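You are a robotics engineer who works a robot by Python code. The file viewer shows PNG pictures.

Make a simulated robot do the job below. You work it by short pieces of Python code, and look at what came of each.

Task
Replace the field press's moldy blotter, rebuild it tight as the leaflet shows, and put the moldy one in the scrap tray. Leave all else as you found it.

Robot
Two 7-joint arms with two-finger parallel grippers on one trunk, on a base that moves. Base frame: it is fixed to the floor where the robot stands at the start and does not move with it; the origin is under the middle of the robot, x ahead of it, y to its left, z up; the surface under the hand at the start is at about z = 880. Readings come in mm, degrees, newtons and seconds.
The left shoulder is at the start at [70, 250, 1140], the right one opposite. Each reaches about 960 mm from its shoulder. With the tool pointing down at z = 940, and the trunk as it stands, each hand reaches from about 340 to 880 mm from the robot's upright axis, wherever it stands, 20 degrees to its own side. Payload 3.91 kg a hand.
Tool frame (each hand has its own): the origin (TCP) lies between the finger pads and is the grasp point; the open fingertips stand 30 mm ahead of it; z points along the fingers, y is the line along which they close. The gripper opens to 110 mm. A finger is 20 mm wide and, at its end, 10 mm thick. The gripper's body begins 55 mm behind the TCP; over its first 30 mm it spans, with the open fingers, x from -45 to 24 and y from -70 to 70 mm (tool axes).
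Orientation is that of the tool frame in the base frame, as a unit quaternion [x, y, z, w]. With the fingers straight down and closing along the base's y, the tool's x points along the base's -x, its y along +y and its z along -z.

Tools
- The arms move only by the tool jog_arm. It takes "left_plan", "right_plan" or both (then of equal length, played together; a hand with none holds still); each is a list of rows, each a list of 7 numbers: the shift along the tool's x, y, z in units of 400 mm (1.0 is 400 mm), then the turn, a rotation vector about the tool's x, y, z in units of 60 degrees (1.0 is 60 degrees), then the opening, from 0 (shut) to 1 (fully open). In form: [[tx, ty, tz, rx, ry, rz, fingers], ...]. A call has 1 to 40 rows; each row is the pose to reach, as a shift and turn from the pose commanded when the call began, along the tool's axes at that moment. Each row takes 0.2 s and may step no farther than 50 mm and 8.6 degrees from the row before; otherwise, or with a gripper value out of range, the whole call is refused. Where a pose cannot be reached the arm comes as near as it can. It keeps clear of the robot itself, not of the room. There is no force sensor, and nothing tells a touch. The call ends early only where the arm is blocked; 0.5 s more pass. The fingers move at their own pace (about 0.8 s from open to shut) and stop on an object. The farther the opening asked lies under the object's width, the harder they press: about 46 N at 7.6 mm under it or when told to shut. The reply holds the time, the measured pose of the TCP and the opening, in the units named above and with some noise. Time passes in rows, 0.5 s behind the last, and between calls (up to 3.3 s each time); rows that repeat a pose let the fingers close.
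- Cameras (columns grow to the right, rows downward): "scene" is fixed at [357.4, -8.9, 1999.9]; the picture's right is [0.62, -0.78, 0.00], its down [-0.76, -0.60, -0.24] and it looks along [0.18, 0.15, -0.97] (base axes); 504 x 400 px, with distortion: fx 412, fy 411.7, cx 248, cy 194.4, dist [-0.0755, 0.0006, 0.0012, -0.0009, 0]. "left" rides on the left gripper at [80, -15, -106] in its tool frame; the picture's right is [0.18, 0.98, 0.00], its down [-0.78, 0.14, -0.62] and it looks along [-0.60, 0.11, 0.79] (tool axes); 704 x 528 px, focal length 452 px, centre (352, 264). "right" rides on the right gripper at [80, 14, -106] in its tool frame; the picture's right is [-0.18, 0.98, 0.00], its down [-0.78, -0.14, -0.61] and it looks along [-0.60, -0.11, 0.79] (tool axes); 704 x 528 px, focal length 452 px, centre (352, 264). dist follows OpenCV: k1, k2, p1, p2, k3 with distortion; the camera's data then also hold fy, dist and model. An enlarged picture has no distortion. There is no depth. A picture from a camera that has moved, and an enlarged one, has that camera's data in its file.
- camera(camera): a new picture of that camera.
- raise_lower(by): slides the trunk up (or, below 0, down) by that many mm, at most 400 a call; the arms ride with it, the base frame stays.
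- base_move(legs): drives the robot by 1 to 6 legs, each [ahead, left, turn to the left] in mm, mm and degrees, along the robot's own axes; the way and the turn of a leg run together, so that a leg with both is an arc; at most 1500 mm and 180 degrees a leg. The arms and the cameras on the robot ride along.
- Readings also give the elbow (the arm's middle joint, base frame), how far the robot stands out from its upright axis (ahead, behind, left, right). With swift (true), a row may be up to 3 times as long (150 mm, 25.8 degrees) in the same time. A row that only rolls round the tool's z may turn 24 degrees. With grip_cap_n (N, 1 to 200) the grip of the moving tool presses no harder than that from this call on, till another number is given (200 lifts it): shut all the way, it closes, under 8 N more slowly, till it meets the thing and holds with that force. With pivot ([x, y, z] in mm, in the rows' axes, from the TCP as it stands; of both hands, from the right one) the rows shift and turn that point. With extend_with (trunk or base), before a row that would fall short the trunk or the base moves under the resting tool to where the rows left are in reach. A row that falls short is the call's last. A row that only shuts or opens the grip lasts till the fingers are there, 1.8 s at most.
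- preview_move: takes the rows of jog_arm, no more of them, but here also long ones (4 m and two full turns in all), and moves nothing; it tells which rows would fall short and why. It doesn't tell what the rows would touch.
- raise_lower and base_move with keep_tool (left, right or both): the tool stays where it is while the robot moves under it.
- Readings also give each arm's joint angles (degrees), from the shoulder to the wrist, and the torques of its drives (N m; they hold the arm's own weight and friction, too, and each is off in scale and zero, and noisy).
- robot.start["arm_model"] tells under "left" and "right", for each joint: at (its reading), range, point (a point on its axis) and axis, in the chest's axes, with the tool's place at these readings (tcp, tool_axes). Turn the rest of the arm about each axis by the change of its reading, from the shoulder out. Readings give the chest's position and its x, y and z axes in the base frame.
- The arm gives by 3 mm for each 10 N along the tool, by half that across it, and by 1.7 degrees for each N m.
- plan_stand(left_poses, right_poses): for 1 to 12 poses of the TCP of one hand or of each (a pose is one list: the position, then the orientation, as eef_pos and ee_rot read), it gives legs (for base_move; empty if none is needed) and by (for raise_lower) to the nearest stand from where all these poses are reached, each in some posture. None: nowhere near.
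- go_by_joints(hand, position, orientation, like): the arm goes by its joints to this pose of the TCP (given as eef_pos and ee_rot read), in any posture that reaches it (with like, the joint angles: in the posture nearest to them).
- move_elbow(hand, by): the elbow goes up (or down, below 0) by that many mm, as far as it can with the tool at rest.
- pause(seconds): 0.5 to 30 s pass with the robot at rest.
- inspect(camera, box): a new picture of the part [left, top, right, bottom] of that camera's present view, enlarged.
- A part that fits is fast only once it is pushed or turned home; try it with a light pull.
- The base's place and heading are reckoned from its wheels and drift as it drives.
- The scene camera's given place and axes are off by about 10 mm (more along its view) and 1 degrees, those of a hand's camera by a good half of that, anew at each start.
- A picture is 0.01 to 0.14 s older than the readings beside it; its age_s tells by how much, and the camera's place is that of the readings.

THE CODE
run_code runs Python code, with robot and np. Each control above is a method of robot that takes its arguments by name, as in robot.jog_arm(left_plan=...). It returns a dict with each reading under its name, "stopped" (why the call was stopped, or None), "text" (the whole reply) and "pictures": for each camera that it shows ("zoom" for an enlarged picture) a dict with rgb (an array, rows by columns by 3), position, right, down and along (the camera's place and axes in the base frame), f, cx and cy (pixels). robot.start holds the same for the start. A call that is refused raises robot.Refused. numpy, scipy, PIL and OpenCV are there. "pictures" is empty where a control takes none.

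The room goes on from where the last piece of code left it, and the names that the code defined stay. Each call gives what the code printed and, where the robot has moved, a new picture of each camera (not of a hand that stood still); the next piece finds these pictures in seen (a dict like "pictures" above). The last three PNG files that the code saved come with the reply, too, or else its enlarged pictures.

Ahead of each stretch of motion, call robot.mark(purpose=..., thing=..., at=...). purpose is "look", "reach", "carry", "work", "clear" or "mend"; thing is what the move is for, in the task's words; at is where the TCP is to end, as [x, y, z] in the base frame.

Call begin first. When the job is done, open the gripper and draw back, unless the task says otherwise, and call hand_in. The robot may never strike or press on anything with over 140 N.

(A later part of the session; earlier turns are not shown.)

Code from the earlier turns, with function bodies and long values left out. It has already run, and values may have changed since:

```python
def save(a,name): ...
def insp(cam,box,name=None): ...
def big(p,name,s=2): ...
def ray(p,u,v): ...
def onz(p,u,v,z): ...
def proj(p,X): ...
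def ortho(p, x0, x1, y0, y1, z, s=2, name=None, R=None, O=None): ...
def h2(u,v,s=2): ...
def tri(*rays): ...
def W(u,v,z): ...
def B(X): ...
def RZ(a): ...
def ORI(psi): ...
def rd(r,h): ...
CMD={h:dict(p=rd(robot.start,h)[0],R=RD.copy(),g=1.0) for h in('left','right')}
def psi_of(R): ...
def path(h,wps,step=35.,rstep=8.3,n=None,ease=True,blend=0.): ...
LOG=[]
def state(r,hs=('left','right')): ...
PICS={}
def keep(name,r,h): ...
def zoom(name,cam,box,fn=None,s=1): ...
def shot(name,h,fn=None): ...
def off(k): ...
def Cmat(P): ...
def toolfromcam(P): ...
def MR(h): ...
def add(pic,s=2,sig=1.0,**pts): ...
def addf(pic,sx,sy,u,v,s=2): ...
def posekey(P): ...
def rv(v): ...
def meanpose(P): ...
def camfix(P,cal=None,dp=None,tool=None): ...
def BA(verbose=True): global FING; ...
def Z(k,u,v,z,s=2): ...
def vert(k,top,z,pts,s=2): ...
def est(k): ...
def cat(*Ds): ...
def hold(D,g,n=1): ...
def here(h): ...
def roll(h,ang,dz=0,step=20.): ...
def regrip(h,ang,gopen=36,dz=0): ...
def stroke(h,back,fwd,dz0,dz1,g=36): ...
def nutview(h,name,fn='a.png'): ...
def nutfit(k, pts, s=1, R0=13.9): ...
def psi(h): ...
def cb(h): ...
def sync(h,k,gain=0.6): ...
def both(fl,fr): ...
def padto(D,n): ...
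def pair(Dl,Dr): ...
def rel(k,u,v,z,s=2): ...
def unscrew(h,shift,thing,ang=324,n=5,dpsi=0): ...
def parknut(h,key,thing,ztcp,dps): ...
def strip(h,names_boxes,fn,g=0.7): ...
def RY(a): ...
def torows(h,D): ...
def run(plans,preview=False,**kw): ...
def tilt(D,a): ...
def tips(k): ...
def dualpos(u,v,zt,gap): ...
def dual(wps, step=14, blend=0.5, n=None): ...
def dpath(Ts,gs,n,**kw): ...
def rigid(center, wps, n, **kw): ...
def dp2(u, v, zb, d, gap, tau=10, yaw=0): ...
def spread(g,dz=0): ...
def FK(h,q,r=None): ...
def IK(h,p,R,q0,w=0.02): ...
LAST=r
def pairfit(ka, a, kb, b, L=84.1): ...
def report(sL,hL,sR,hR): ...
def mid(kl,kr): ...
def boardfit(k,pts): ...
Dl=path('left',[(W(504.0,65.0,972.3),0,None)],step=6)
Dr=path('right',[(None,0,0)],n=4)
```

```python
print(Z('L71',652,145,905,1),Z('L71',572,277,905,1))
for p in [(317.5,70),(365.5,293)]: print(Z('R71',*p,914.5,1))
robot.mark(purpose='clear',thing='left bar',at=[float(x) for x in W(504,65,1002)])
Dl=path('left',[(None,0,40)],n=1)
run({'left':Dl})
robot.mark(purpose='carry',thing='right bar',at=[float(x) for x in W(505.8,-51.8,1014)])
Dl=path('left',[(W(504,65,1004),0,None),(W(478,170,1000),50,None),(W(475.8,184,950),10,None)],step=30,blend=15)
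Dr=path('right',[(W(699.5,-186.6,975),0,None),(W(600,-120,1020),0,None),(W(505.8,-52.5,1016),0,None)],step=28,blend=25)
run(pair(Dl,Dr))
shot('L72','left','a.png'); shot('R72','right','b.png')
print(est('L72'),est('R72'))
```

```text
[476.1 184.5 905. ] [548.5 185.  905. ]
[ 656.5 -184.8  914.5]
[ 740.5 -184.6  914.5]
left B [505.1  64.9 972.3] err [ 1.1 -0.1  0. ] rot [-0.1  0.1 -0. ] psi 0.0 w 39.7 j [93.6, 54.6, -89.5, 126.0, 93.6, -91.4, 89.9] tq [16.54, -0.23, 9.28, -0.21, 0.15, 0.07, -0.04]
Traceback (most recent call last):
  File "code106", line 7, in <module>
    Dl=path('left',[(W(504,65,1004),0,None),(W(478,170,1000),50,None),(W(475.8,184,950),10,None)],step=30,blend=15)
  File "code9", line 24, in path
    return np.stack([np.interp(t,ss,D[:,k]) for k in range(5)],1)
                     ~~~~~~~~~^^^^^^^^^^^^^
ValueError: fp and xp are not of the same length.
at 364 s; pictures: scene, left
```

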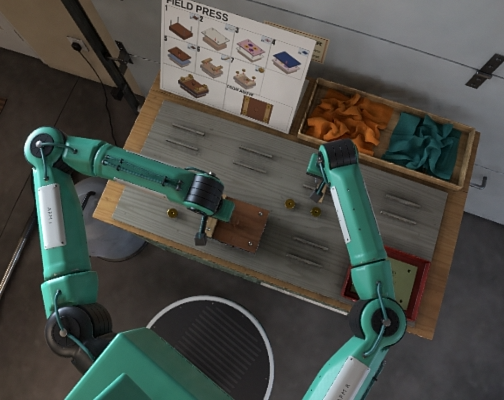

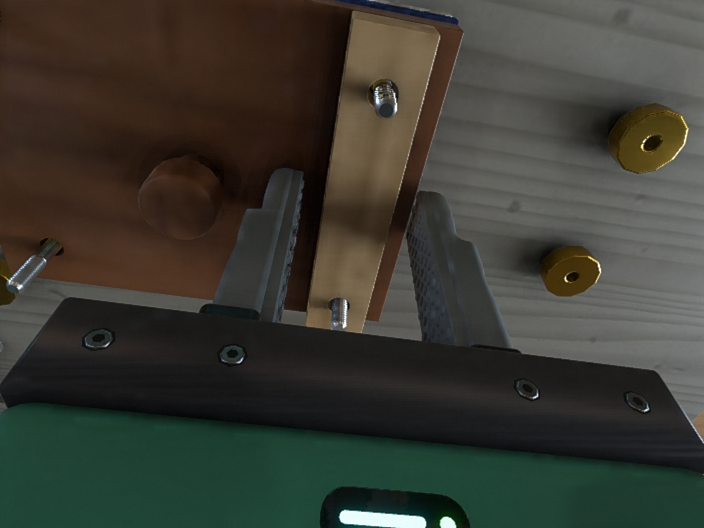

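```python
import dis
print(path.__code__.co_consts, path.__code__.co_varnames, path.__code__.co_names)
np.set_printoptions(precision=1,suppress=True,linewidth=150)
for bl in [0.0,0.1,0.2]:
    try:
        Dl=path('left',[(W(504,65,1004),0,None),(W(478,170,1000),50,None),(W(475.8,184,950),10,None)],step=30,blend=bl)
        print(bl,Dl.shape); print(np.array([np.r_[B(r[:3]),r[3:]] for r in Dl]))
    except Exception as e: print(bl,e)
```

```text
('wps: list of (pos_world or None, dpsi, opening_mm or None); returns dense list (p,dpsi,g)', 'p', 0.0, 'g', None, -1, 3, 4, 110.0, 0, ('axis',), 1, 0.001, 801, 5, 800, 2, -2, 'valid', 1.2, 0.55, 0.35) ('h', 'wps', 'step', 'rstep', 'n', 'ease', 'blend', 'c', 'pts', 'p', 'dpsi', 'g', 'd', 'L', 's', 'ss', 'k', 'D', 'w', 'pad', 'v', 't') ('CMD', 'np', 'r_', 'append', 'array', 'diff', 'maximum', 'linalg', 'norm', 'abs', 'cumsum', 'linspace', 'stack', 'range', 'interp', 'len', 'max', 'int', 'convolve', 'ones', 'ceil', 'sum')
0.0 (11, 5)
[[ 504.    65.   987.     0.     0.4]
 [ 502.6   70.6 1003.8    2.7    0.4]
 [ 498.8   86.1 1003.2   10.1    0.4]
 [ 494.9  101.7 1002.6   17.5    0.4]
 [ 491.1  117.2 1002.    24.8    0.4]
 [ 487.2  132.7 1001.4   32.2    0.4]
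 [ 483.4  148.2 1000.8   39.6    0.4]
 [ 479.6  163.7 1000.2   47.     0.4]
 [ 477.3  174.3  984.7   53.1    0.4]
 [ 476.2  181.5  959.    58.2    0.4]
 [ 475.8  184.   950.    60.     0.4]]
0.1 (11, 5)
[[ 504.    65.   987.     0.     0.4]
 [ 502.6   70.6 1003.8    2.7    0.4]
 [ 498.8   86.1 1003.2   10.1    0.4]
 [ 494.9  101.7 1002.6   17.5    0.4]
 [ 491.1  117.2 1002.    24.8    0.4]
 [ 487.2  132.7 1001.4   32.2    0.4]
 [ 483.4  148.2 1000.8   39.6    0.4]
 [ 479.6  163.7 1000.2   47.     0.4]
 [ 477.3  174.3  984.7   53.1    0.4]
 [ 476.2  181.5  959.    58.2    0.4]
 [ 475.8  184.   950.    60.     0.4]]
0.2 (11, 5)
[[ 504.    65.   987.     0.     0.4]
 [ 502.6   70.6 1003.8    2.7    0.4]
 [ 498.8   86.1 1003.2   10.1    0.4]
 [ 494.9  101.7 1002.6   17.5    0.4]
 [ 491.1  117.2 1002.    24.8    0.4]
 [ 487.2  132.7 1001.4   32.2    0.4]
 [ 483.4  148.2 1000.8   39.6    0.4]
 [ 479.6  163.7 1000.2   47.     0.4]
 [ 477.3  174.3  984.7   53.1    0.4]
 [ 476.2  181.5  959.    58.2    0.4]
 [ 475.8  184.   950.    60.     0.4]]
at 364 s; pictures: none, as the robot has not moved
```

```python
robot.mark(purpose='carry',thing='right bar',at=[float(x) for x in W(505.8,-51.8,1014)])
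Dl=path('left',[(W(504,65,1008),0,None),(W(478,170,1000),50,None),(W(476,184.3,950),10,None)],step=30,blend=1.0)
Dr=path('right',[(W(699.5,-186.6,975),0,None),(W(610,-125,1018),0,None),(W(505.8,-52.5,1018),0,None)],step=28,blend=1.5)
print(np.array([np.r_[B(r[:3]),r[3:]] for r in Dl])); print(np.array([np.r_[B(r[:3]),r[3:]] for r in Dr]))
run(pair(Dl,Dr))
shot('L72','left','a.png'); shot('R72','right','b.png')
print(est('L72'),est('R72'))
```

```text
[[ 503.9   65.4  986.5    0.2    0.4]
 [ 502.4   71.4 1002.8    3.     0.4]
 [ 499.2   84.4 1006.5    9.3    0.4]
 [ 495.3  100.2 1005.3   16.8    0.4]
 [ 491.4  115.9 1004.1   24.3    0.4]
 [ 487.5  131.7 1002.9   31.8    0.4]
 [ 483.6  147.5 1001.7   39.3    0.4]
 [ 480.   162.4  997.9   46.5    0.4]
 [ 477.6  173.7  983.5   52.8    0.4]
 [ 476.4  181.7  959.1   58.2    0.4]
 [ 476.   184.3  950.    60.     0.4]]
[[ 697.8 -185.5  950.8    0.     0. ]
 [ 690.3 -180.3  970.3    0.     0. ]
 [ 676.7 -170.9  984.9    0.     0. ]
 [ 657.8 -157.9  995.     0.     0. ]
 [ 638.1 -144.3 1004.5    0.     0. ]
 [ 618.  -130.5 1011.9    0.     0. ]
 [ 597.5 -116.3 1016.4    0.     0. ]
 [ 576.6 -101.8 1018.     0.     0. ]
 [ 555.5  -87.1 1018.     0.     0. ]
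 [ 534.3  -72.4 1018.     0.     0. ]
 [ 513.2  -57.6 1018.     0.     0. ]
 [ 505.8  -52.5 1018.     0.     0. ]]
left B [476.6 183.6 950.7] err [ 0.6 -0.7  0.7] rot [0.1 0.1 0.2] psi 60.2 w 39.7 j [89.8, 76.0, -90.0, 135.7, 89.8, -90.1, 138.3] tq [10.61, 0.23, 8.15, 0.74, -0.01, 0.21, -0.05]
right B [ 504.5  -50.  1017.2] err [-1.3  2.5 -0.8] rot [0.  0.1 0.4] psi 0.3 w 22.7 j [93.0, 3.8, -83.6, 93.3, -86.7, 96.3, -108.9] tq [25.1, 2.07, 11.31, -0.12, -0.14, 0.4, 0.53]
(array([476.9, 183.8, 949.8]), np.float64(60.037195930672326), array([-0.1,  0.1])) (array([ 504.6,  -50.4, 1016.9]), np.float64(0.3259931454665299), array([-0.1,  0.1]))
at 366 s; pictures: scene, right, left, a.png, b.png
```

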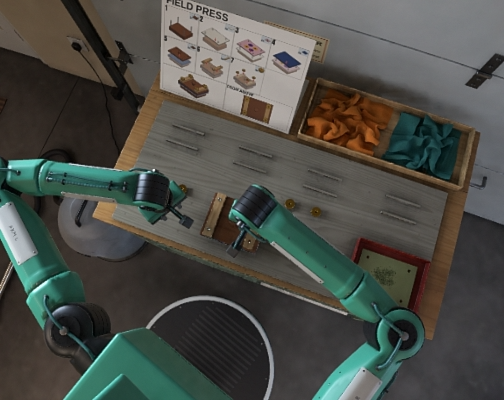

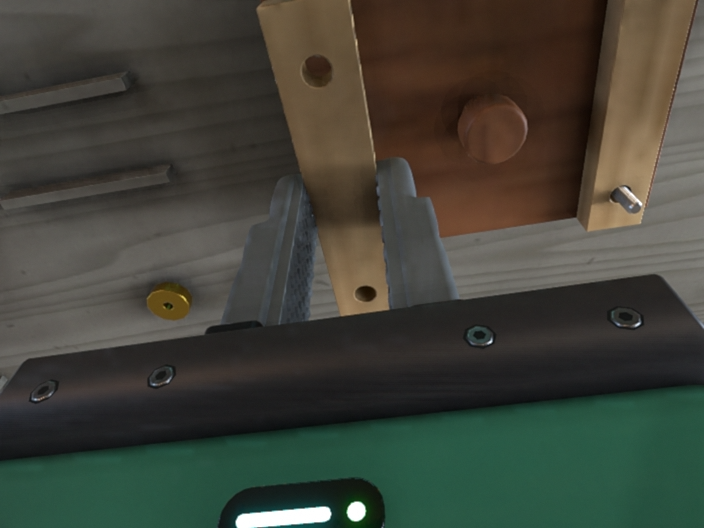

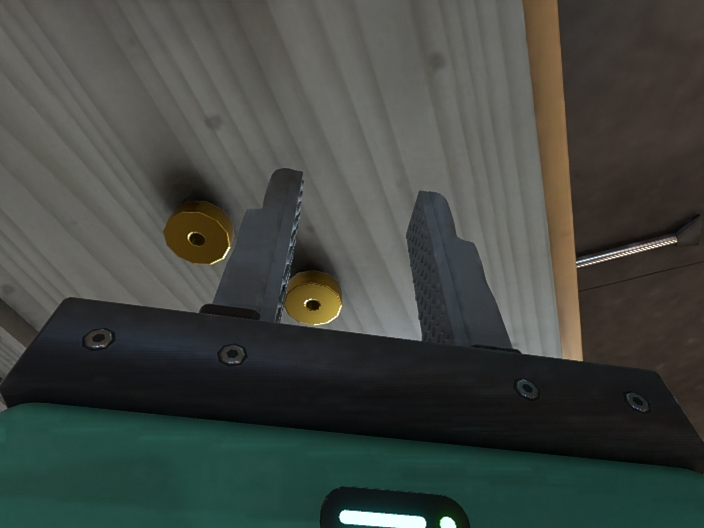

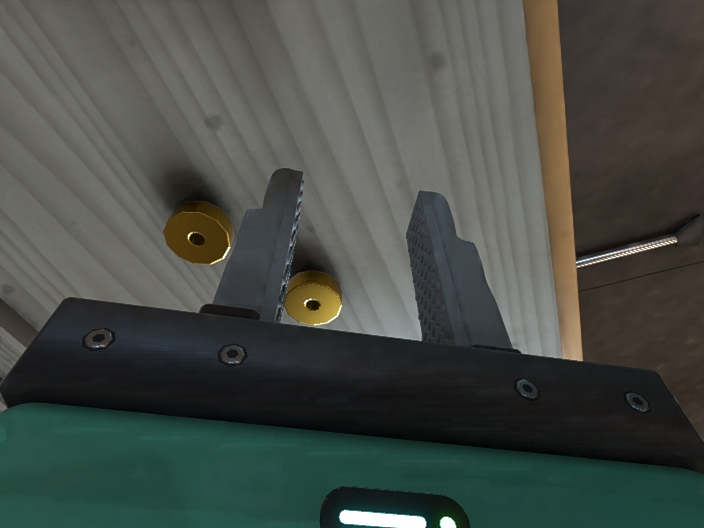

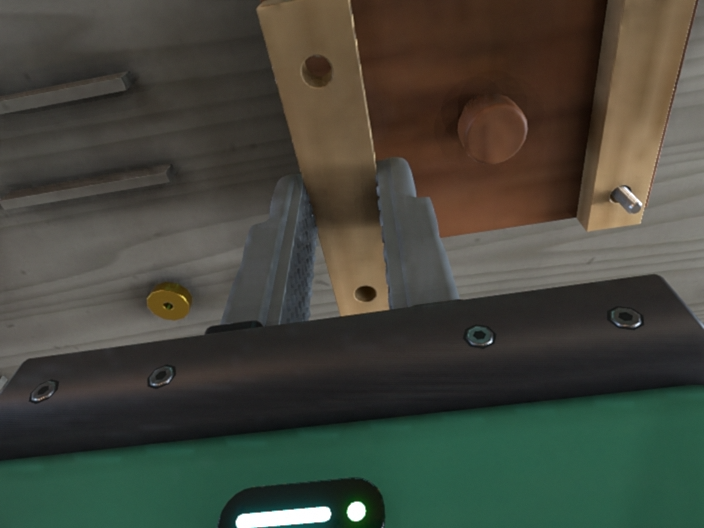

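```python
print(Z('L72',197,238,905,1),Z('L72',313,304,905,1))
for p in [(317,70.5),(365.5,293)]: print(Z('R72',*p,1016.9-22,1))
print(Z('R72',635,207,965.5,1),Z('R72',168,305,905,1))
print(PICS['L72']['position'],B(PICS['L72']['position']),PICS['L71']['position'],B(PICS['L71']['position']))
zoom('S72','scene',[120,140,300,283],'c.png')
```

```text
[548.6 184.5 905. ] [517.3 236.1 905. ]
[461.3 -50.3 994.9]
[545.2 -49.9 994.9]
[544.1  64.3 965.5] [ 610.7 -190.7  905. ]
[ 392.6  244.8 1054.5] [ 450.   107.6 1054.5] [ 386.9  182.6 1078. ] [ 424.8   50.4 1078. ]
at 366 s; pictures: c.png
```

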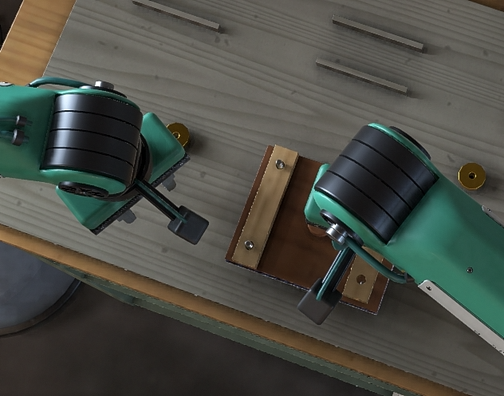

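```python
print(type(LOG),len(LOG)); 
print(LAST.keys() if isinstance(LAST,dict) else type(LAST))
for e in LOG[-3:]:
    print(type(e)); 
    try: print(e['text'])
    except Exception as ex: print(e)
zoom('L72z','left',[140,160,380,340],'a.png')
```

```text
<class 'list'> 106
dict_keys(['stopped', 'text', 'time_s', 'left_eef_pos', 'left_ee_rot', 'left_gripper_width', 'left_joint angles', 'left_joint torques', 'left_elbow', 'right_eef_pos', 'right_ee_rot', 'right_gripper_width', 'right_joint angles', 'right_joint torques', 'right_elbow', "left joints allow a turn about the tool's z of", "right joints allow a turn about the tool's z of", 'trunk travel left (down, up)', 'robot x, y, heading', 'stands out', 'chest position', 'chest axes', 'pictures'])
<class 'dict'>
time_s: 363.0
left_eef_pos: [457.9, 221.3, 972.4]
left_ee_rot: [-0.161, 0.987, 0.0, 0.0]
left_gripper_width: 22.4
left_joint angles: [93.6, 54.6, -89.5, 126.2, 93.5, -91.5, 90.1]
left_joint torques: [16.86, -0.07, 9.33, -0.68, 0.12, 0.08, -0.05]
left_elbow: [321.6, 565.1, 1156.2]
right_eef_pos: [722.8, 46.9, 936.5]
right_ee_rot: [-0.163, 0.987, 0.001, 0.0]
right_gripper_width: 22.7
right_joint angles: [88.2, 0.0, -87.7, 51.3, -92.9, 90.5, -147.5]
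right_joint torques: [30.66, 0.92, 9.05, 1.15, -0.23, 0.31, 0.59]
right_elbow: [468.7, -231.2, 1129.3]
left joints allow a turn about the tool's z of: [260.0, -80.0]
right joints allow a turn about the tool's z of: [320.0, -20.0]
trunk travel left (down, up): [-574.0, 366.0]
robot x, y, heading: [-3.7, 4.1, -0.1]
stands out: [777.0, 290.0, 634.0, 308.0]
chest position: [4.9, 1.3, 1138.8]
chest axes: [[1.0, 0.0, -0.0042], [0.0, 1.0, -0.0013], [0.0042, 0.0013, 1.0]]
<class 'dict'>
time_s: 363.6
left_eef_pos: [458.4, 221.8, 972.3]
left_ee_rot: [-0.161, 0.987, -0.001, -0.001]
left_gripper_width: 39.7
left_joint angles: [93.6, 54.6, -89.5, 126.0, 93.6, -91.4, 89.9]
left_joint torques: [16.54, -0.23, 9.28, -0.21, 0.15, 0.07, -0.04]
left_elbow: [314.7, 566.0, 1155.7]
right_eef_pos: [722.8, 47.0, 936.5]
right_ee_rot: [-0.163, 0.987, 0.0, -0.001]
right_gripper_width: 22.7
right_joint angles: [88.2, 0.0, -87.7, 51.3, -92.9, 90.5, -147.5]
right_joint torques: [30.81, 1.19, 8.81, 1.12, -0.18, 0.27, 0.54]
right_elbow: [468.7, -231.2, 1129.3]
left joints allow a turn about the tool's z of: [260.0, -80.0]
trunk travel left (down, up): [-574.0, 366.0]
robot x, y, heading: [-3.7, 4.1, -0.1]
stands out: [777.0, 290.0, 635.0, 308.0]
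chest position: [5.0, 1.3, 1138.8]
chest axes: [[1.0, 0.0, -0.0043], [0.0, 1.0, -0.0013], [0.0043, 0.0013, 1.0]]
<class 'dict'>
time_s: 366.5
left_eef_pos: [393.7, 325.3, 950.7]
left_ee_rot: [-0.634, 0.773, 0.001, -0.001]
left_gripper_width: 39.7
left_joint angles: [89.8, 76.0, -90.0, 135.7, 89.8, -90.1, 138.3]
left_joint torques: [10.61, 0.23, 8.15, 0.74, -0.01, 0.21, -0.05]
left_elbow: [187.6, 634.7, 1142.1]
right_eef_pos: [494.3, 112.7, 1017.2]
right_ee_rot: [-0.163, 0.987, 0.0, -0.001]
right_gripper_width: 22.7
right_joint angles: [93.0, 3.8, -83.6, 93.3, -86.7, 96.3, -108.9]
right_joint torques: [25.1, 2.07, 11.31, -0.12, -0.14, 0.4, 0.53]
right_elbow: [470.7, -257.9, 1166.4]
left joints allow a turn about the tool's z of: [310.0, -30.0]
right joints allow a turn about the tool's z of: [280.0, -60.0]
trunk travel left (down, up): [-574.0, 366.0]
robot x, y, heading: [-3.7, 4.1, -0.1]
stands out: [547.0, 290.0, 706.0, 318.0]
chest position: [3.8, 1.2, 1142.6]
chest axes: [[1.0, 0.0, -0.0036], [0.0, 1.0, -0.0017], [0.0036, 0.0017, 1.0]]
at 366 s; pictures: a.png
```

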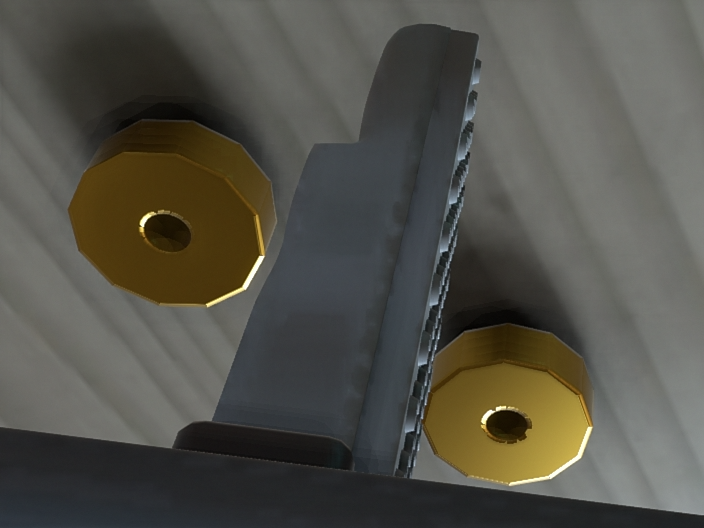

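```python
zoom('R72z','right',[560,140,680,260],'a.png')
k=PICS['R72z']; print(k['f'],k['cx'],k['cy'])
print(Z('L71',386.5,112,965.5,1))
zoom('R72y','right',[260,20,380,140],'b.png')
zoom('R72x','right',[305,230,425,350],'c.png')
```

```text
1989.9 -827.2 545.6
[461.9  64.5 965.5]
at 366 s; pictures: a.png, b.png, c.png
```

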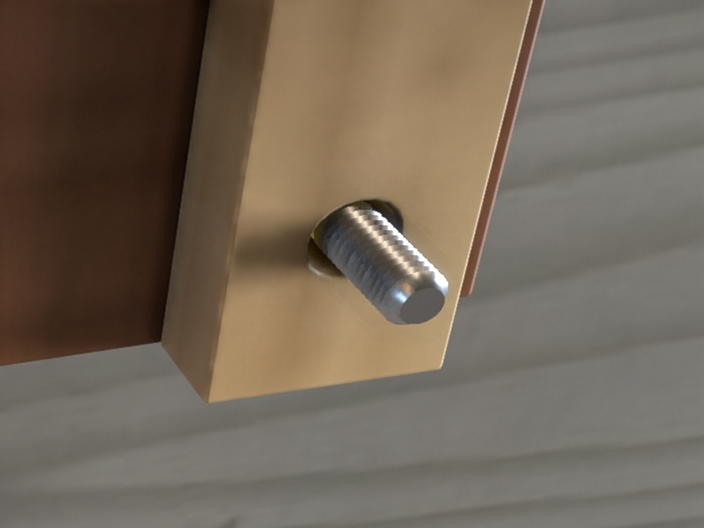

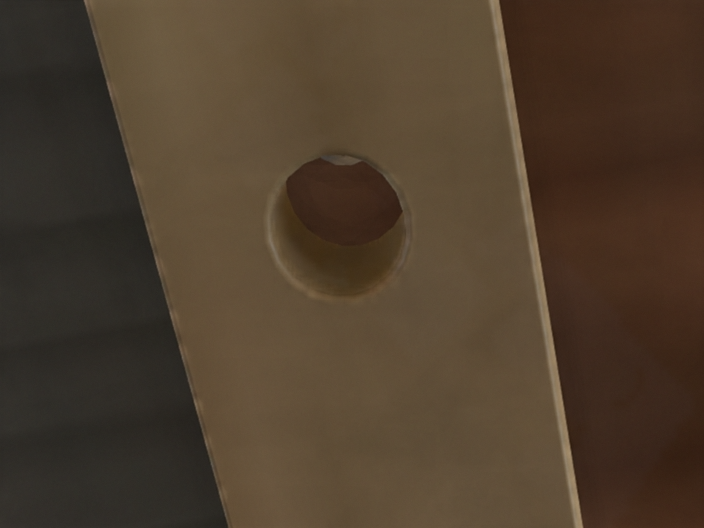

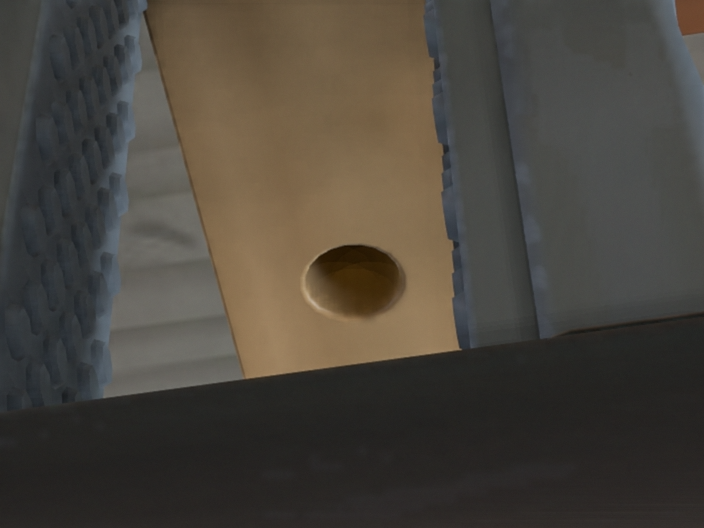

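```python
print(Z('R72z',423,305,965.5,1), Z('R72z',355,238,952,1))
print(Z('R72y',339,227,994.9,1),Z('R72x',354,282,994.9,1))
print(Z('L72z',165,232,905,1),Z('L72z',506,425,905,1))
```

```text
[545.1  64.8 965.5] [545.4  64.8 952. ]
[461.5 -50.5 994.9] [545.5 -50.1 994.9]
[549.3 184.6 905. ] [517.8 236.3 905. ]
at 366 s; pictures: none, as the robot has not moved
```

```python
robot.mark(purpose='carry',thing='right bar',at=[float(x) for x in W(505.2,-52.2,1002)])
Dl=path('left',[(W(517.6,236.3,948),0,None),(W(517.6,236.5,923),0,None)],step=18,blend=1.0)
Dr=path('right',[(W(505.9,-54.2,1010),-0.1,None),(W(505.9,-54.2,1003),0,None)],n=len(Dl))
print(np.array([np.r_[B(r[:3]),r[3:]] for r in Dl]))
run(pair(Dl,Dr))
shot('L73','left'); shot('R73','right')
print(est('L73'),est('R73'))
for p in [(317.5,71.3),(365.5,294)]: print(Z('R73',*p,est('R73')[0][2]-22,1))
```

```text
[[481.3 191.  949.7   0.    0.4]
 [491.  203.1 949.3   0.    0.4]
 [500.7 215.2 948.8   0.    0.4]
 [510.1 226.9 947.8   0.    0.4]
 [515.9 234.2 941.3   0.    0.4]
 [517.6 236.5 928.4   0.    0.4]
 [517.6 236.5 923.    0.    0.4]]
left B [517.2 234.8 922.4] err [-0.4 -1.7 -0.6] rot [0.1 0.1 0. ] psi 60.1 w 39.7 j [85.9, 81.6, -90.6, 128.8, 86.5, -86.9, 125.8] tq [10.42, 1.69, 8.95, 1.09, 0.02, 0.11, 0.01]
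right B [ 506.8  -53.7 1002.9] err [ 0.9  0.5 -0.1] rot [0.  0.1 0.5] psi 0.3 w 22.7 j [91.9, 4.3, -84.5, 93.7, -87.8, 95.3, -109.2] tq [25.7, 1.22, 11.2, 0.38, -0.28, 0.29, 0.55]
(array([517.6, 235.2, 922.7]), np.float64(59.96256992147268), array([-0.1,  0.1])) (array([ 506.5,  -54.1, 1003.2]), np.float64(0.3032780114033855), array([-0.1,  0. ]))
[463.5 -54.  981.2]
[547.6 -53.8 981.2]
at 368 s; pictures: scene, right, left
```

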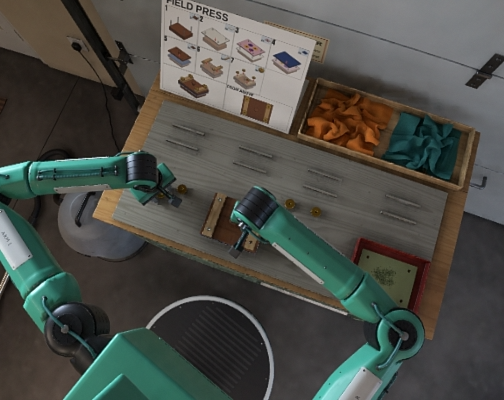

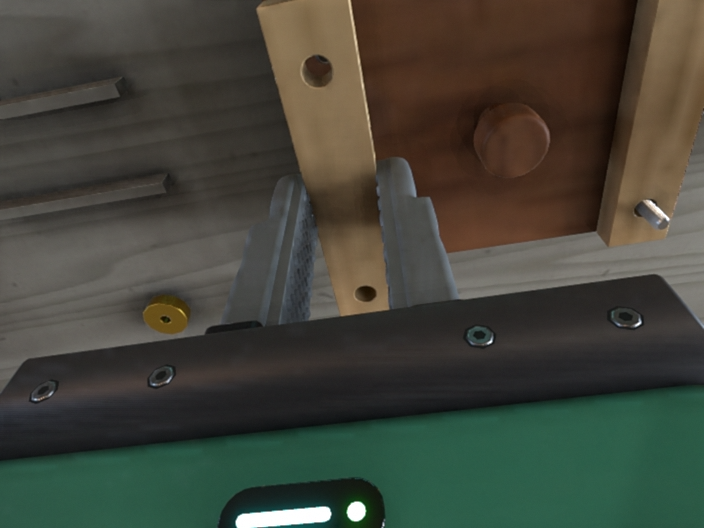

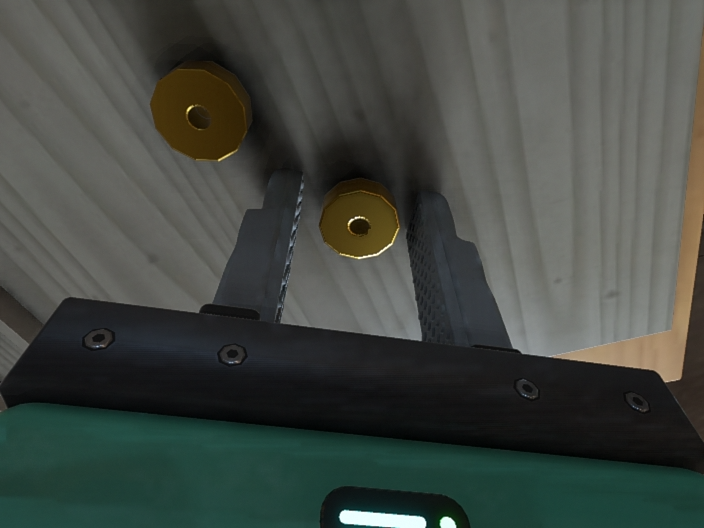

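```python
d=rel('L73',359,225,905,1); print(d)
robot.mark(purpose='reach',thing='nut',at=[float(x) for x in W(517.8,236.3,922.5)])
pl=CMD['left']['p']+np.r_[d[:2],0]
Dl=cat(path('left',[(pl,0,None)],n=1)); Dl=hold(Dl,0,3)
Dr=path('right',[(W(504.4,-52.5,1000),0,None)],n=2)
print(Dl,Dr)
```

```text
[ -0.6   0.8 -17.7]
[[415.2 389.3 923.    0.    0.4]
 [415.2 389.3 923.    0.    0. ]
 [415.2 389.3 923.    0.    0. ]
 [415.2 389.3 923.    0.    0. ]] [[ 496.   109.7 1001.5    0.     0. ]
 [ 495.   110.3 1000.     0.     0. ]]
at 368 s; pictures: none, as the robot has not moved
```

```python
run(pair(Dl,Dr))
shot('L74','left'); shot('R74','right')
print(est('L74'),est('R74'))
for p in [(317.5,71.3),(365.5,294)]: print(Z('R74',*p,est('R74')[0][2]-22,1))
zoom('R74y','right',[260,20,380,140],'b.png')
zoom('L74z','left',[297,162,417,282],'a.png')
```

```text
left B [517.5 235.  922.5] err [ 0.3 -2.4 -0.5] rot [0.  0.3 0. ] psi 60.1 w 24.8 j [85.9, 81.6, -90.6, 128.7, 86.6, -86.9, 125.7] tq [9.92, 1.36, 8.96, 0.73, 0.03, 0.07, 0.0]
right B [504.  -51.4 999.9] err [-0.4  1.1 -0.1] rot [0.  0.1 0.5] psi 0.3 w 22.7 j [91.7, 4.2, -84.7, 94.0, -88.0, 95.2, -108.7] tq [25.81, 2.12, 11.23, 0.21, -0.17, 0.32, 0.55]
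(array([517.9, 235.5, 922.8]), np.float64(59.96701116726493), array([-0.2,  0. ])) (array([503.1, -51.1, 999.9]), np.float64(0.34090895622673045), array([-0.1,  0. ]))
[460.1 -51.1 977.9]
[544.3 -50.8 977.9]
at 369 s; pictures: scene, right, left, b.png, a.png
```

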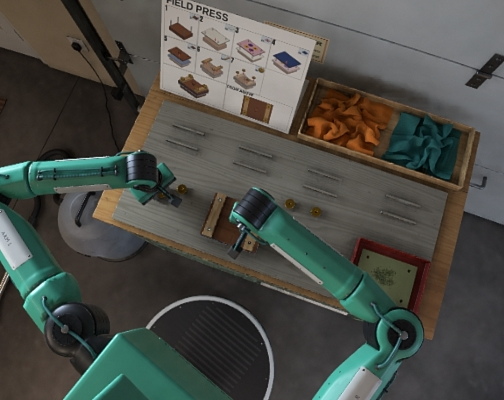

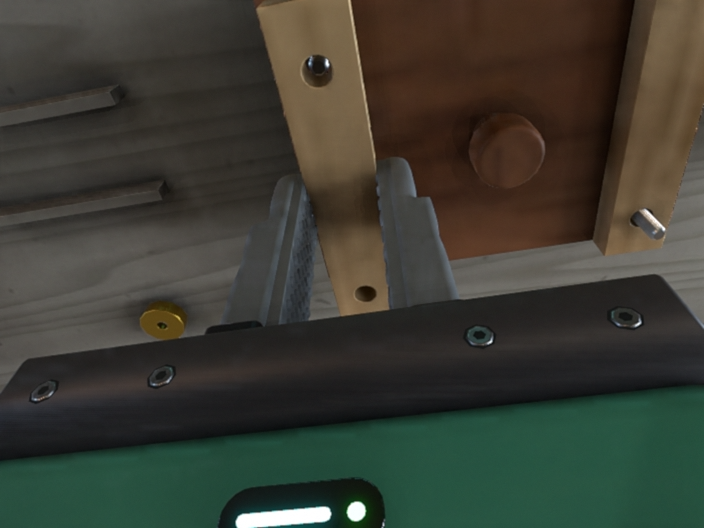

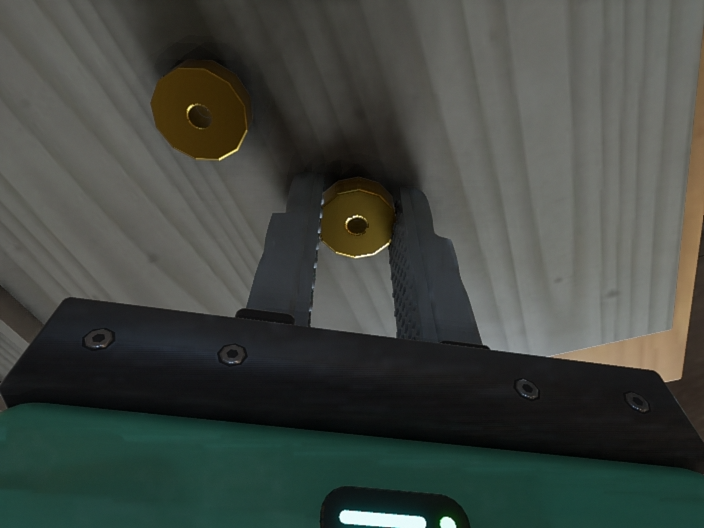

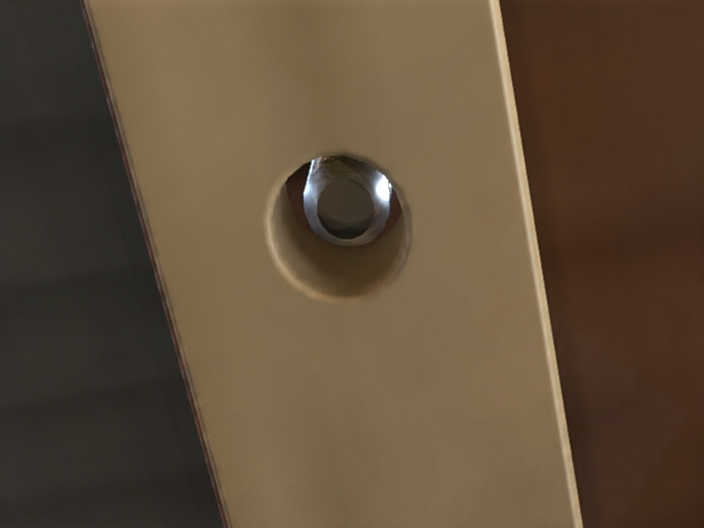

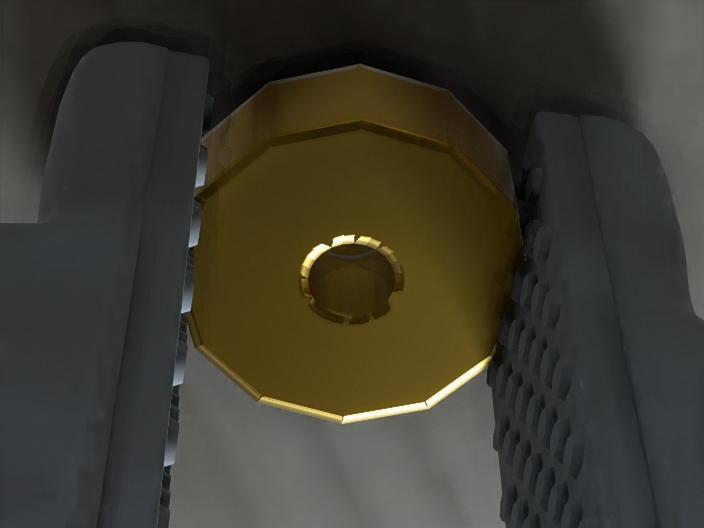

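```python
print(Z('R74y',346,205,965.5,1),Z('R74y',339,227,977.9,1))
robot.mark(purpose='carry',thing='right bar',at=[float(x) for x in W(504.7,-51.8,974)])
Dr=path('right',[(W(504.9,-52.7,991),0,None)],step=4)
run({'right':Dr})
shot('R75','right')
print(est('R75'))
```

```text
[461.7 -51.9 965.5] [460.  -51.3 977.9]
right B [503.8 -51.6 990.8] err [-1.1  1.1 -0.2] rot [0.  0.1 0.5] psi 0.3 w 22.7 j [91.1, 4.3, -85.3, 94.0, -88.7, 94.6, -108.8] tq [25.29, 1.37, 11.23, 0.36, -0.13, 0.38, 0.53]
(array([503.8, -51.9, 990.4]), np.float64(0.3327151691864749), array([-0.1,  0. ]))
at 370 s; pictures: scene, right
```

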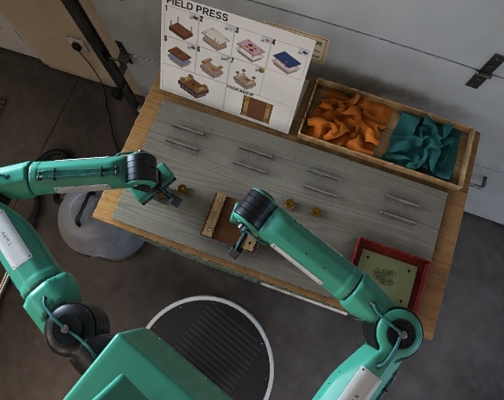

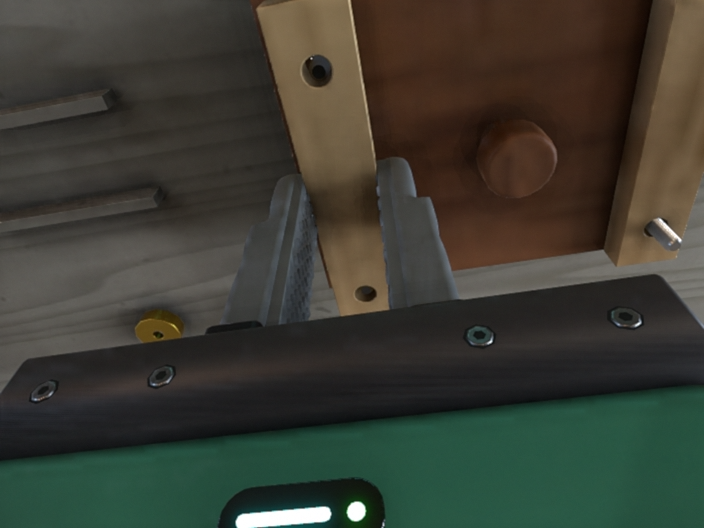

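```python
Dr=path('right',[(W(505.2,-52.7,973.8),0,None)],step=6)
run({'right':Dr})
shot('R76','right','a.png'); print(est('R76'))
robot.mark(purpose='clear',thing='right bar',at=[float(x) for x in W(609.6,-114.9,950)])
Dr=path('right',[(None,0,40)],n=1)
run({'right':Dr})
robot.mark(purpose='carry',thing='nut',at=[float(x) for x in W(462,64.6,1022)])
Dr=path('right',[(W(505.2,-52.7,1012),0,None),(W(600,-110,1005),25,None),(W(609.6,-114.9,952),5,None)],step=28,blend=1.0)
Dl=path('left',[(W(517.5,236,965),0,None),(W(495,170,1024),5,None),(W(462,64.6,1022),5,None)],step=24,blend=1.5)
print(len(Dl),len(Dr))
run(pair(Dl,Dr))
shot('L77','left'); shot('R77','right')
print(est('L77'),est('R77'))
```

```text
right B [504.  -51.7 974.6] err [-1.2  1.   0.8] rot [ 0.1 -0.1  0.5] psi 0.3 w 22.7 j [89.9, 4.4, -86.4, 94.2, -90.1, 93.4, -108.8] tq [24.66, 1.14, 10.08, 0.16, -0.28, 0.13, 0.54]
(array([503.9, -52.1, 974.4]), np.float64(0.3000260620109252), array([0.1, 0.1]))
right B [503.6 -51.5 973.9] err [-1.6  1.2  0.1] rot [0.  0.  0.5] psi 0.3 w 39.7 j [89.8, 4.3, -86.5, 94.2, -90.1, 93.3, -108.8] tq [25.03, 1.9, 11.02, 0.78, -0.28, 0.28, 0.64]
12 9
left B [ 462.7   64.  1022.1] err [ 0.7 -0.6  0.1] rot [-0.1  0.2 -0.2] psi 69.9 w 24.8 j [96.0, 54.1, -84.2, 131.8, 99.6, -95.4, 166.7] tq [15.5, -0.28, 8.81, -1.04, 0.05, 0.19, -0.05]
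right B [ 611.1 -113.   951.9] err [ 1.5  1.9 -0.1] rot [0.2 0.  0.3] psi 30.0 w 39.7 j [88.2, 4.2, -87.6, 75.2, -92.5, 91.4, -157.6] tq [28.83, 0.74, 10.94, 1.13, -0.24, 0.34, 0.61]
(array([ 461.8,   63.7, 1022.3]), np.float64(69.81243266901853), array([-0.1, -0.1])) (array([ 610.1, -113.7,  951.6]), np.float64(30.11722279294149), array([0. , 0.1]))
at 375 s; pictures: scene, right, left, a.png
```

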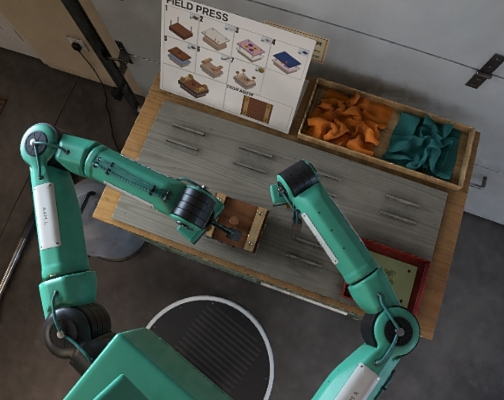

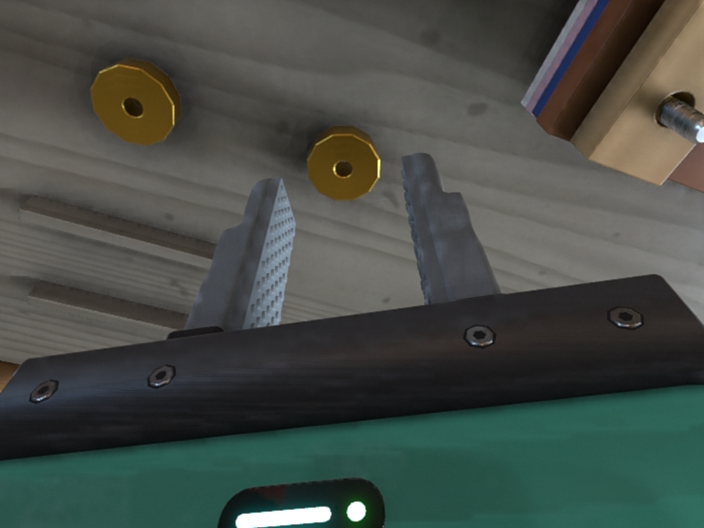

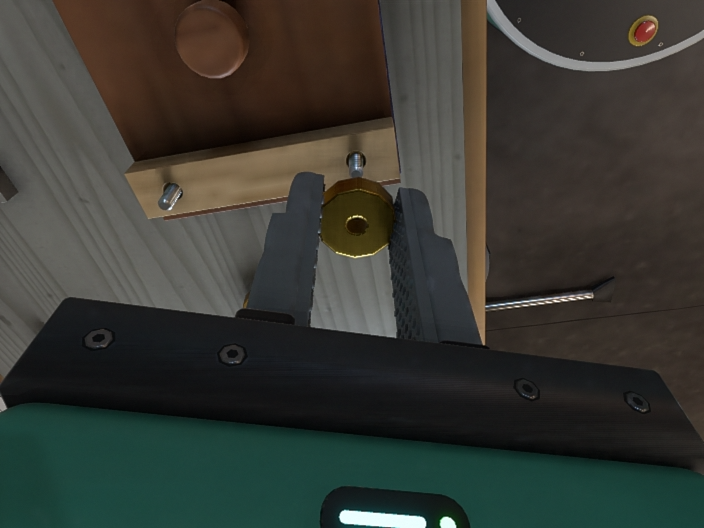

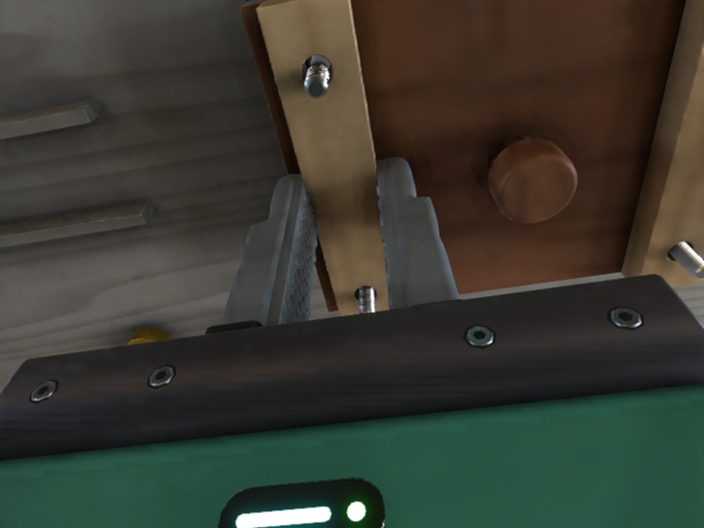

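```python
zoom('L77z','left',[297,135,417,265],'a.png')
zoom('R77z','right',[285,110,405,230],'b.png')
print(PICS['L77z']['f'])
```

```text
1836.9
at 375 s; pictures: a.png, b.png
```

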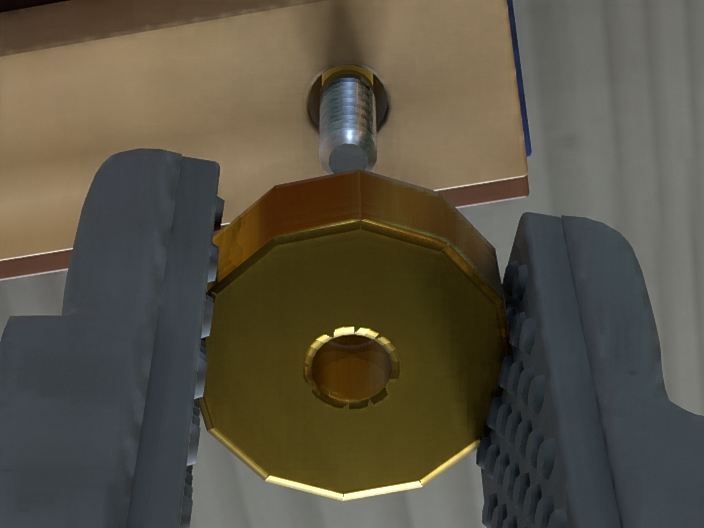

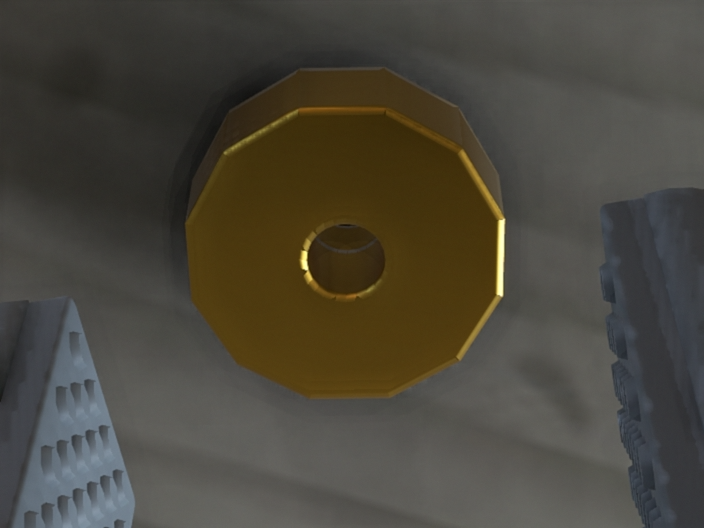

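```python
e=est('L77z')[0]
n_=Z('L77z',351,368,e[2]-17.7,1); t_=Z('L77z',348,160,965.5,1); print(e,n_,t_,Z('L77z',347,102,952,1))
print(nutfit('L77z',[(360,227),(446,247),(500,308),(478,441),(421,485),(344,497),(267,477),(209,427),(216,292),(276,241)]))
print(Z('R77z',344,259,905,1), est('R77z')[0])
```

```text
[ 461.8   63.7 1022.3] [ 462.2   64.5 1004.6] [462.3  64.8 965.5] [462.3  64.7 952. ]
[-3.   0.3 20.9]
[ 609.6 -115.   905. ] [ 610.1 -113.7  951.6]
at 375 s; pictures: none, as the robot has not moved
```

```python
robot.mark(purpose='carry',thing='nut',at=[float(x) for x in W(462,64,998)])
Dl=path('left',[(W(462.0,64.8,998.5),0,None)],step=8)
Dr=path('right',[(W(609.0,-116.1,923),0,None)],n=len(Dl))
run(pair(Dl,Dr))
shot('L78','left'); shot('R78','right')
print(est('L78'),est('R78'))
zoom('L78z','left',[297,135,417,265],'a.png')
zoom('R78z','right',[285,150,405,270],'b.png')
```

```text
left B [462.9  64.5 998.6] err [ 0.9 -0.3  0.1] rot [-0.1  0.2 -0.2] psi 69.9 w 24.8 j [93.5, 54.4, -85.7, 132.3, 96.2, -93.8, 166.6] tq [16.0, -0.29, 8.77, -0.2, 0.01, 0.17, 0.04]
right B [ 609.4 -113.5  922. ] err [ 0.4  2.6 -1. ] rot [0.1 0.  0.4] psi 30.2 w 39.7 j [86.0, 4.3, -89.1, 75.3, -94.1, 89.3, -157.6] tq [28.85, 1.45, 10.61, 1.62, -0.28, 0.33, 0.6]
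(array([462.7,  65.1, 998.1]), np.float64(69.80575419989687), array([-0.1, -0.1])) (array([ 608.9, -114.4,  922.1]), np.float64(30.157779548698265), array([-0. ,  0.1]))
at 376 s; pictures: scene, right, left, a.png, b.png
```

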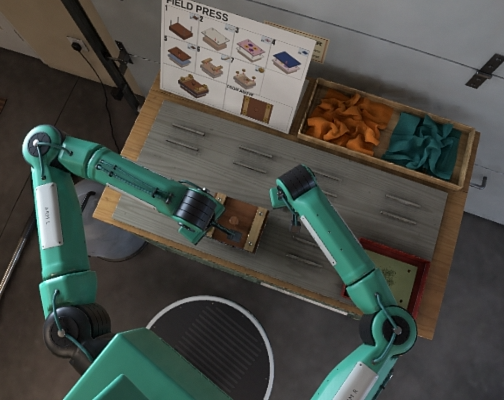

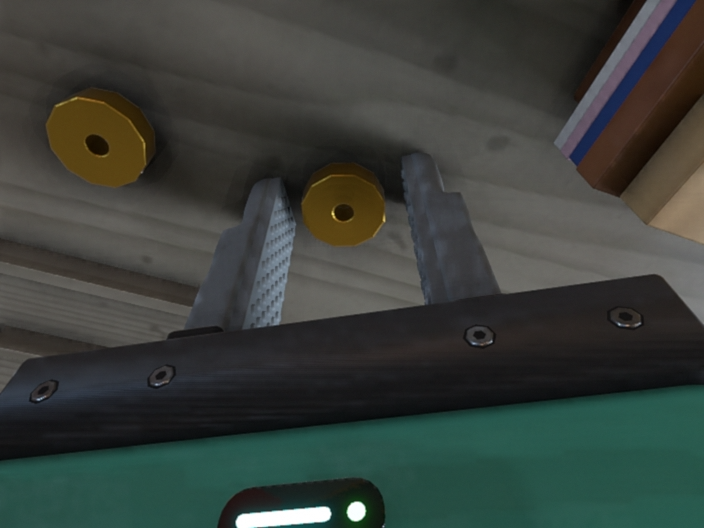

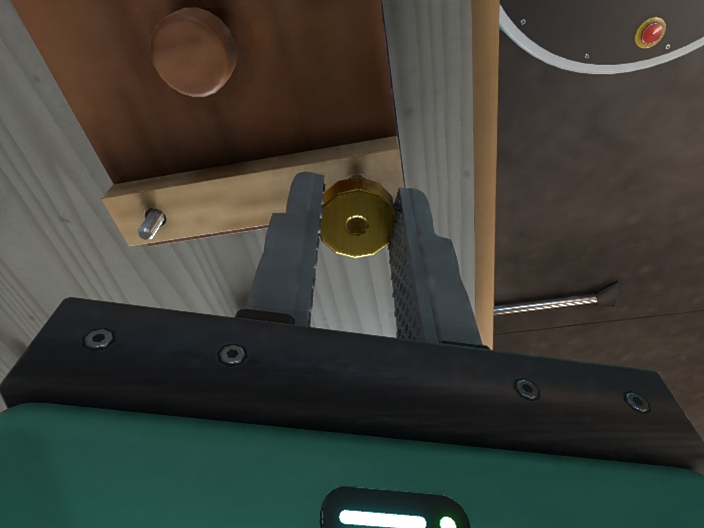

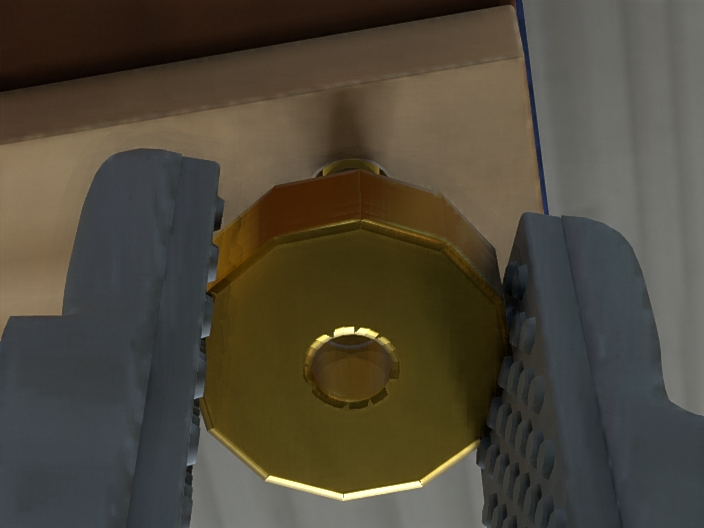

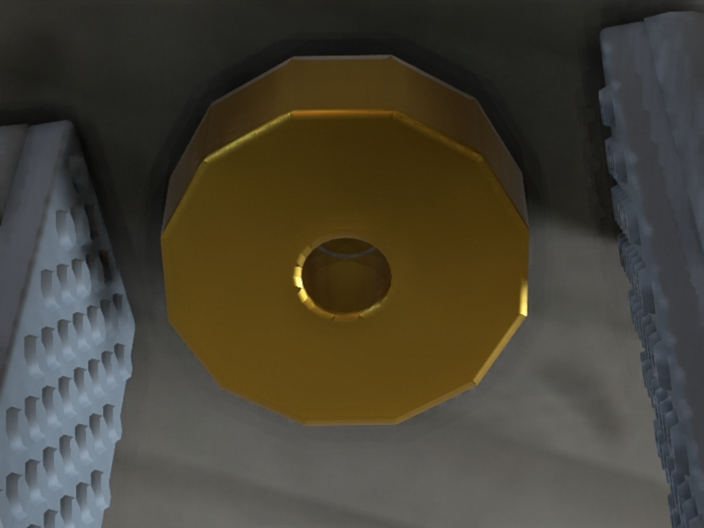

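```python
e=est('L78z')[0]
print(e,Z('L78z',351,368,e[2]-17.7,1), 'rim',Z('L78z',349,157,952,1),'rim before',Z('L77z',347,65,952,1))
print(Z('L78',146,234,965.5,1),Z('L77',167,204,965.5,1))
d=rel('R78z',343,277,905,1); print(d)
```

```text
[462.7  65.1 998.1] [463.1  65.9 980.4] rim [462.2  60.6 952. ] rim before [461.6  60.6 952. ]
[545.5  65.1 965.5] [544.7  64.6 965.5]
[  0.9  -0.3 -17.1]
at 376 s; pictures: none, as the robot has not moved
```

```python
robot.mark(purpose='carry',thing='nut',at=[float(x) for x in W(462,64,989)])
Dl=path('left',[(W(461.9,64.2,989.3),0,None)],n=4)
pr=CMD['right']['p']+np.r_[d[:2]*0.6,0]
Dr=hold(path('right',[(pr,0,None)],n=1),0,3)
run(pair(Dl,Dr))
shot('L79','left'); shot('R79','right')
print(est('L79'),est('R79'))
zoom('L79z','left',[297,135,417,265],'a.png')
zoom('R79z','right',[285,150,405,270],'b.png')
```

```text
left B [462.6  64.9 990.2] err [0.7 0.7 0.9] rot [-0.1  0.2 -0.2] psi 69.9 w 24.8 j [92.6, 54.4, -86.2, 132.4, 95.0, -93.2, 166.6] tq [16.23, -0.7, 8.57, -0.4, -0.15, 0.1, 0.03]
right B [ 610.9 -115.2  921.8] err [ 1.5  1.3 -1.2] rot [0.1 0.1 0.3] psi 30.0 w 26.6 j [86.0, 4.3, -89.1, 75.0, -94.1, 89.3, -157.8] tq [28.66, 0.57, 10.84, 1.12, -0.24, 0.32, 0.58]
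(array([463.2,  64.1, 990.2]), np.float64(69.80115590527814), array([-0.2, -0.2])) (array([ 610.1, -115.9,  921.8]), np.float64(30.056471030319223), array([-0.1,  0.1]))
at 377 s; pictures: scene, right, left, a.png, b.png
```

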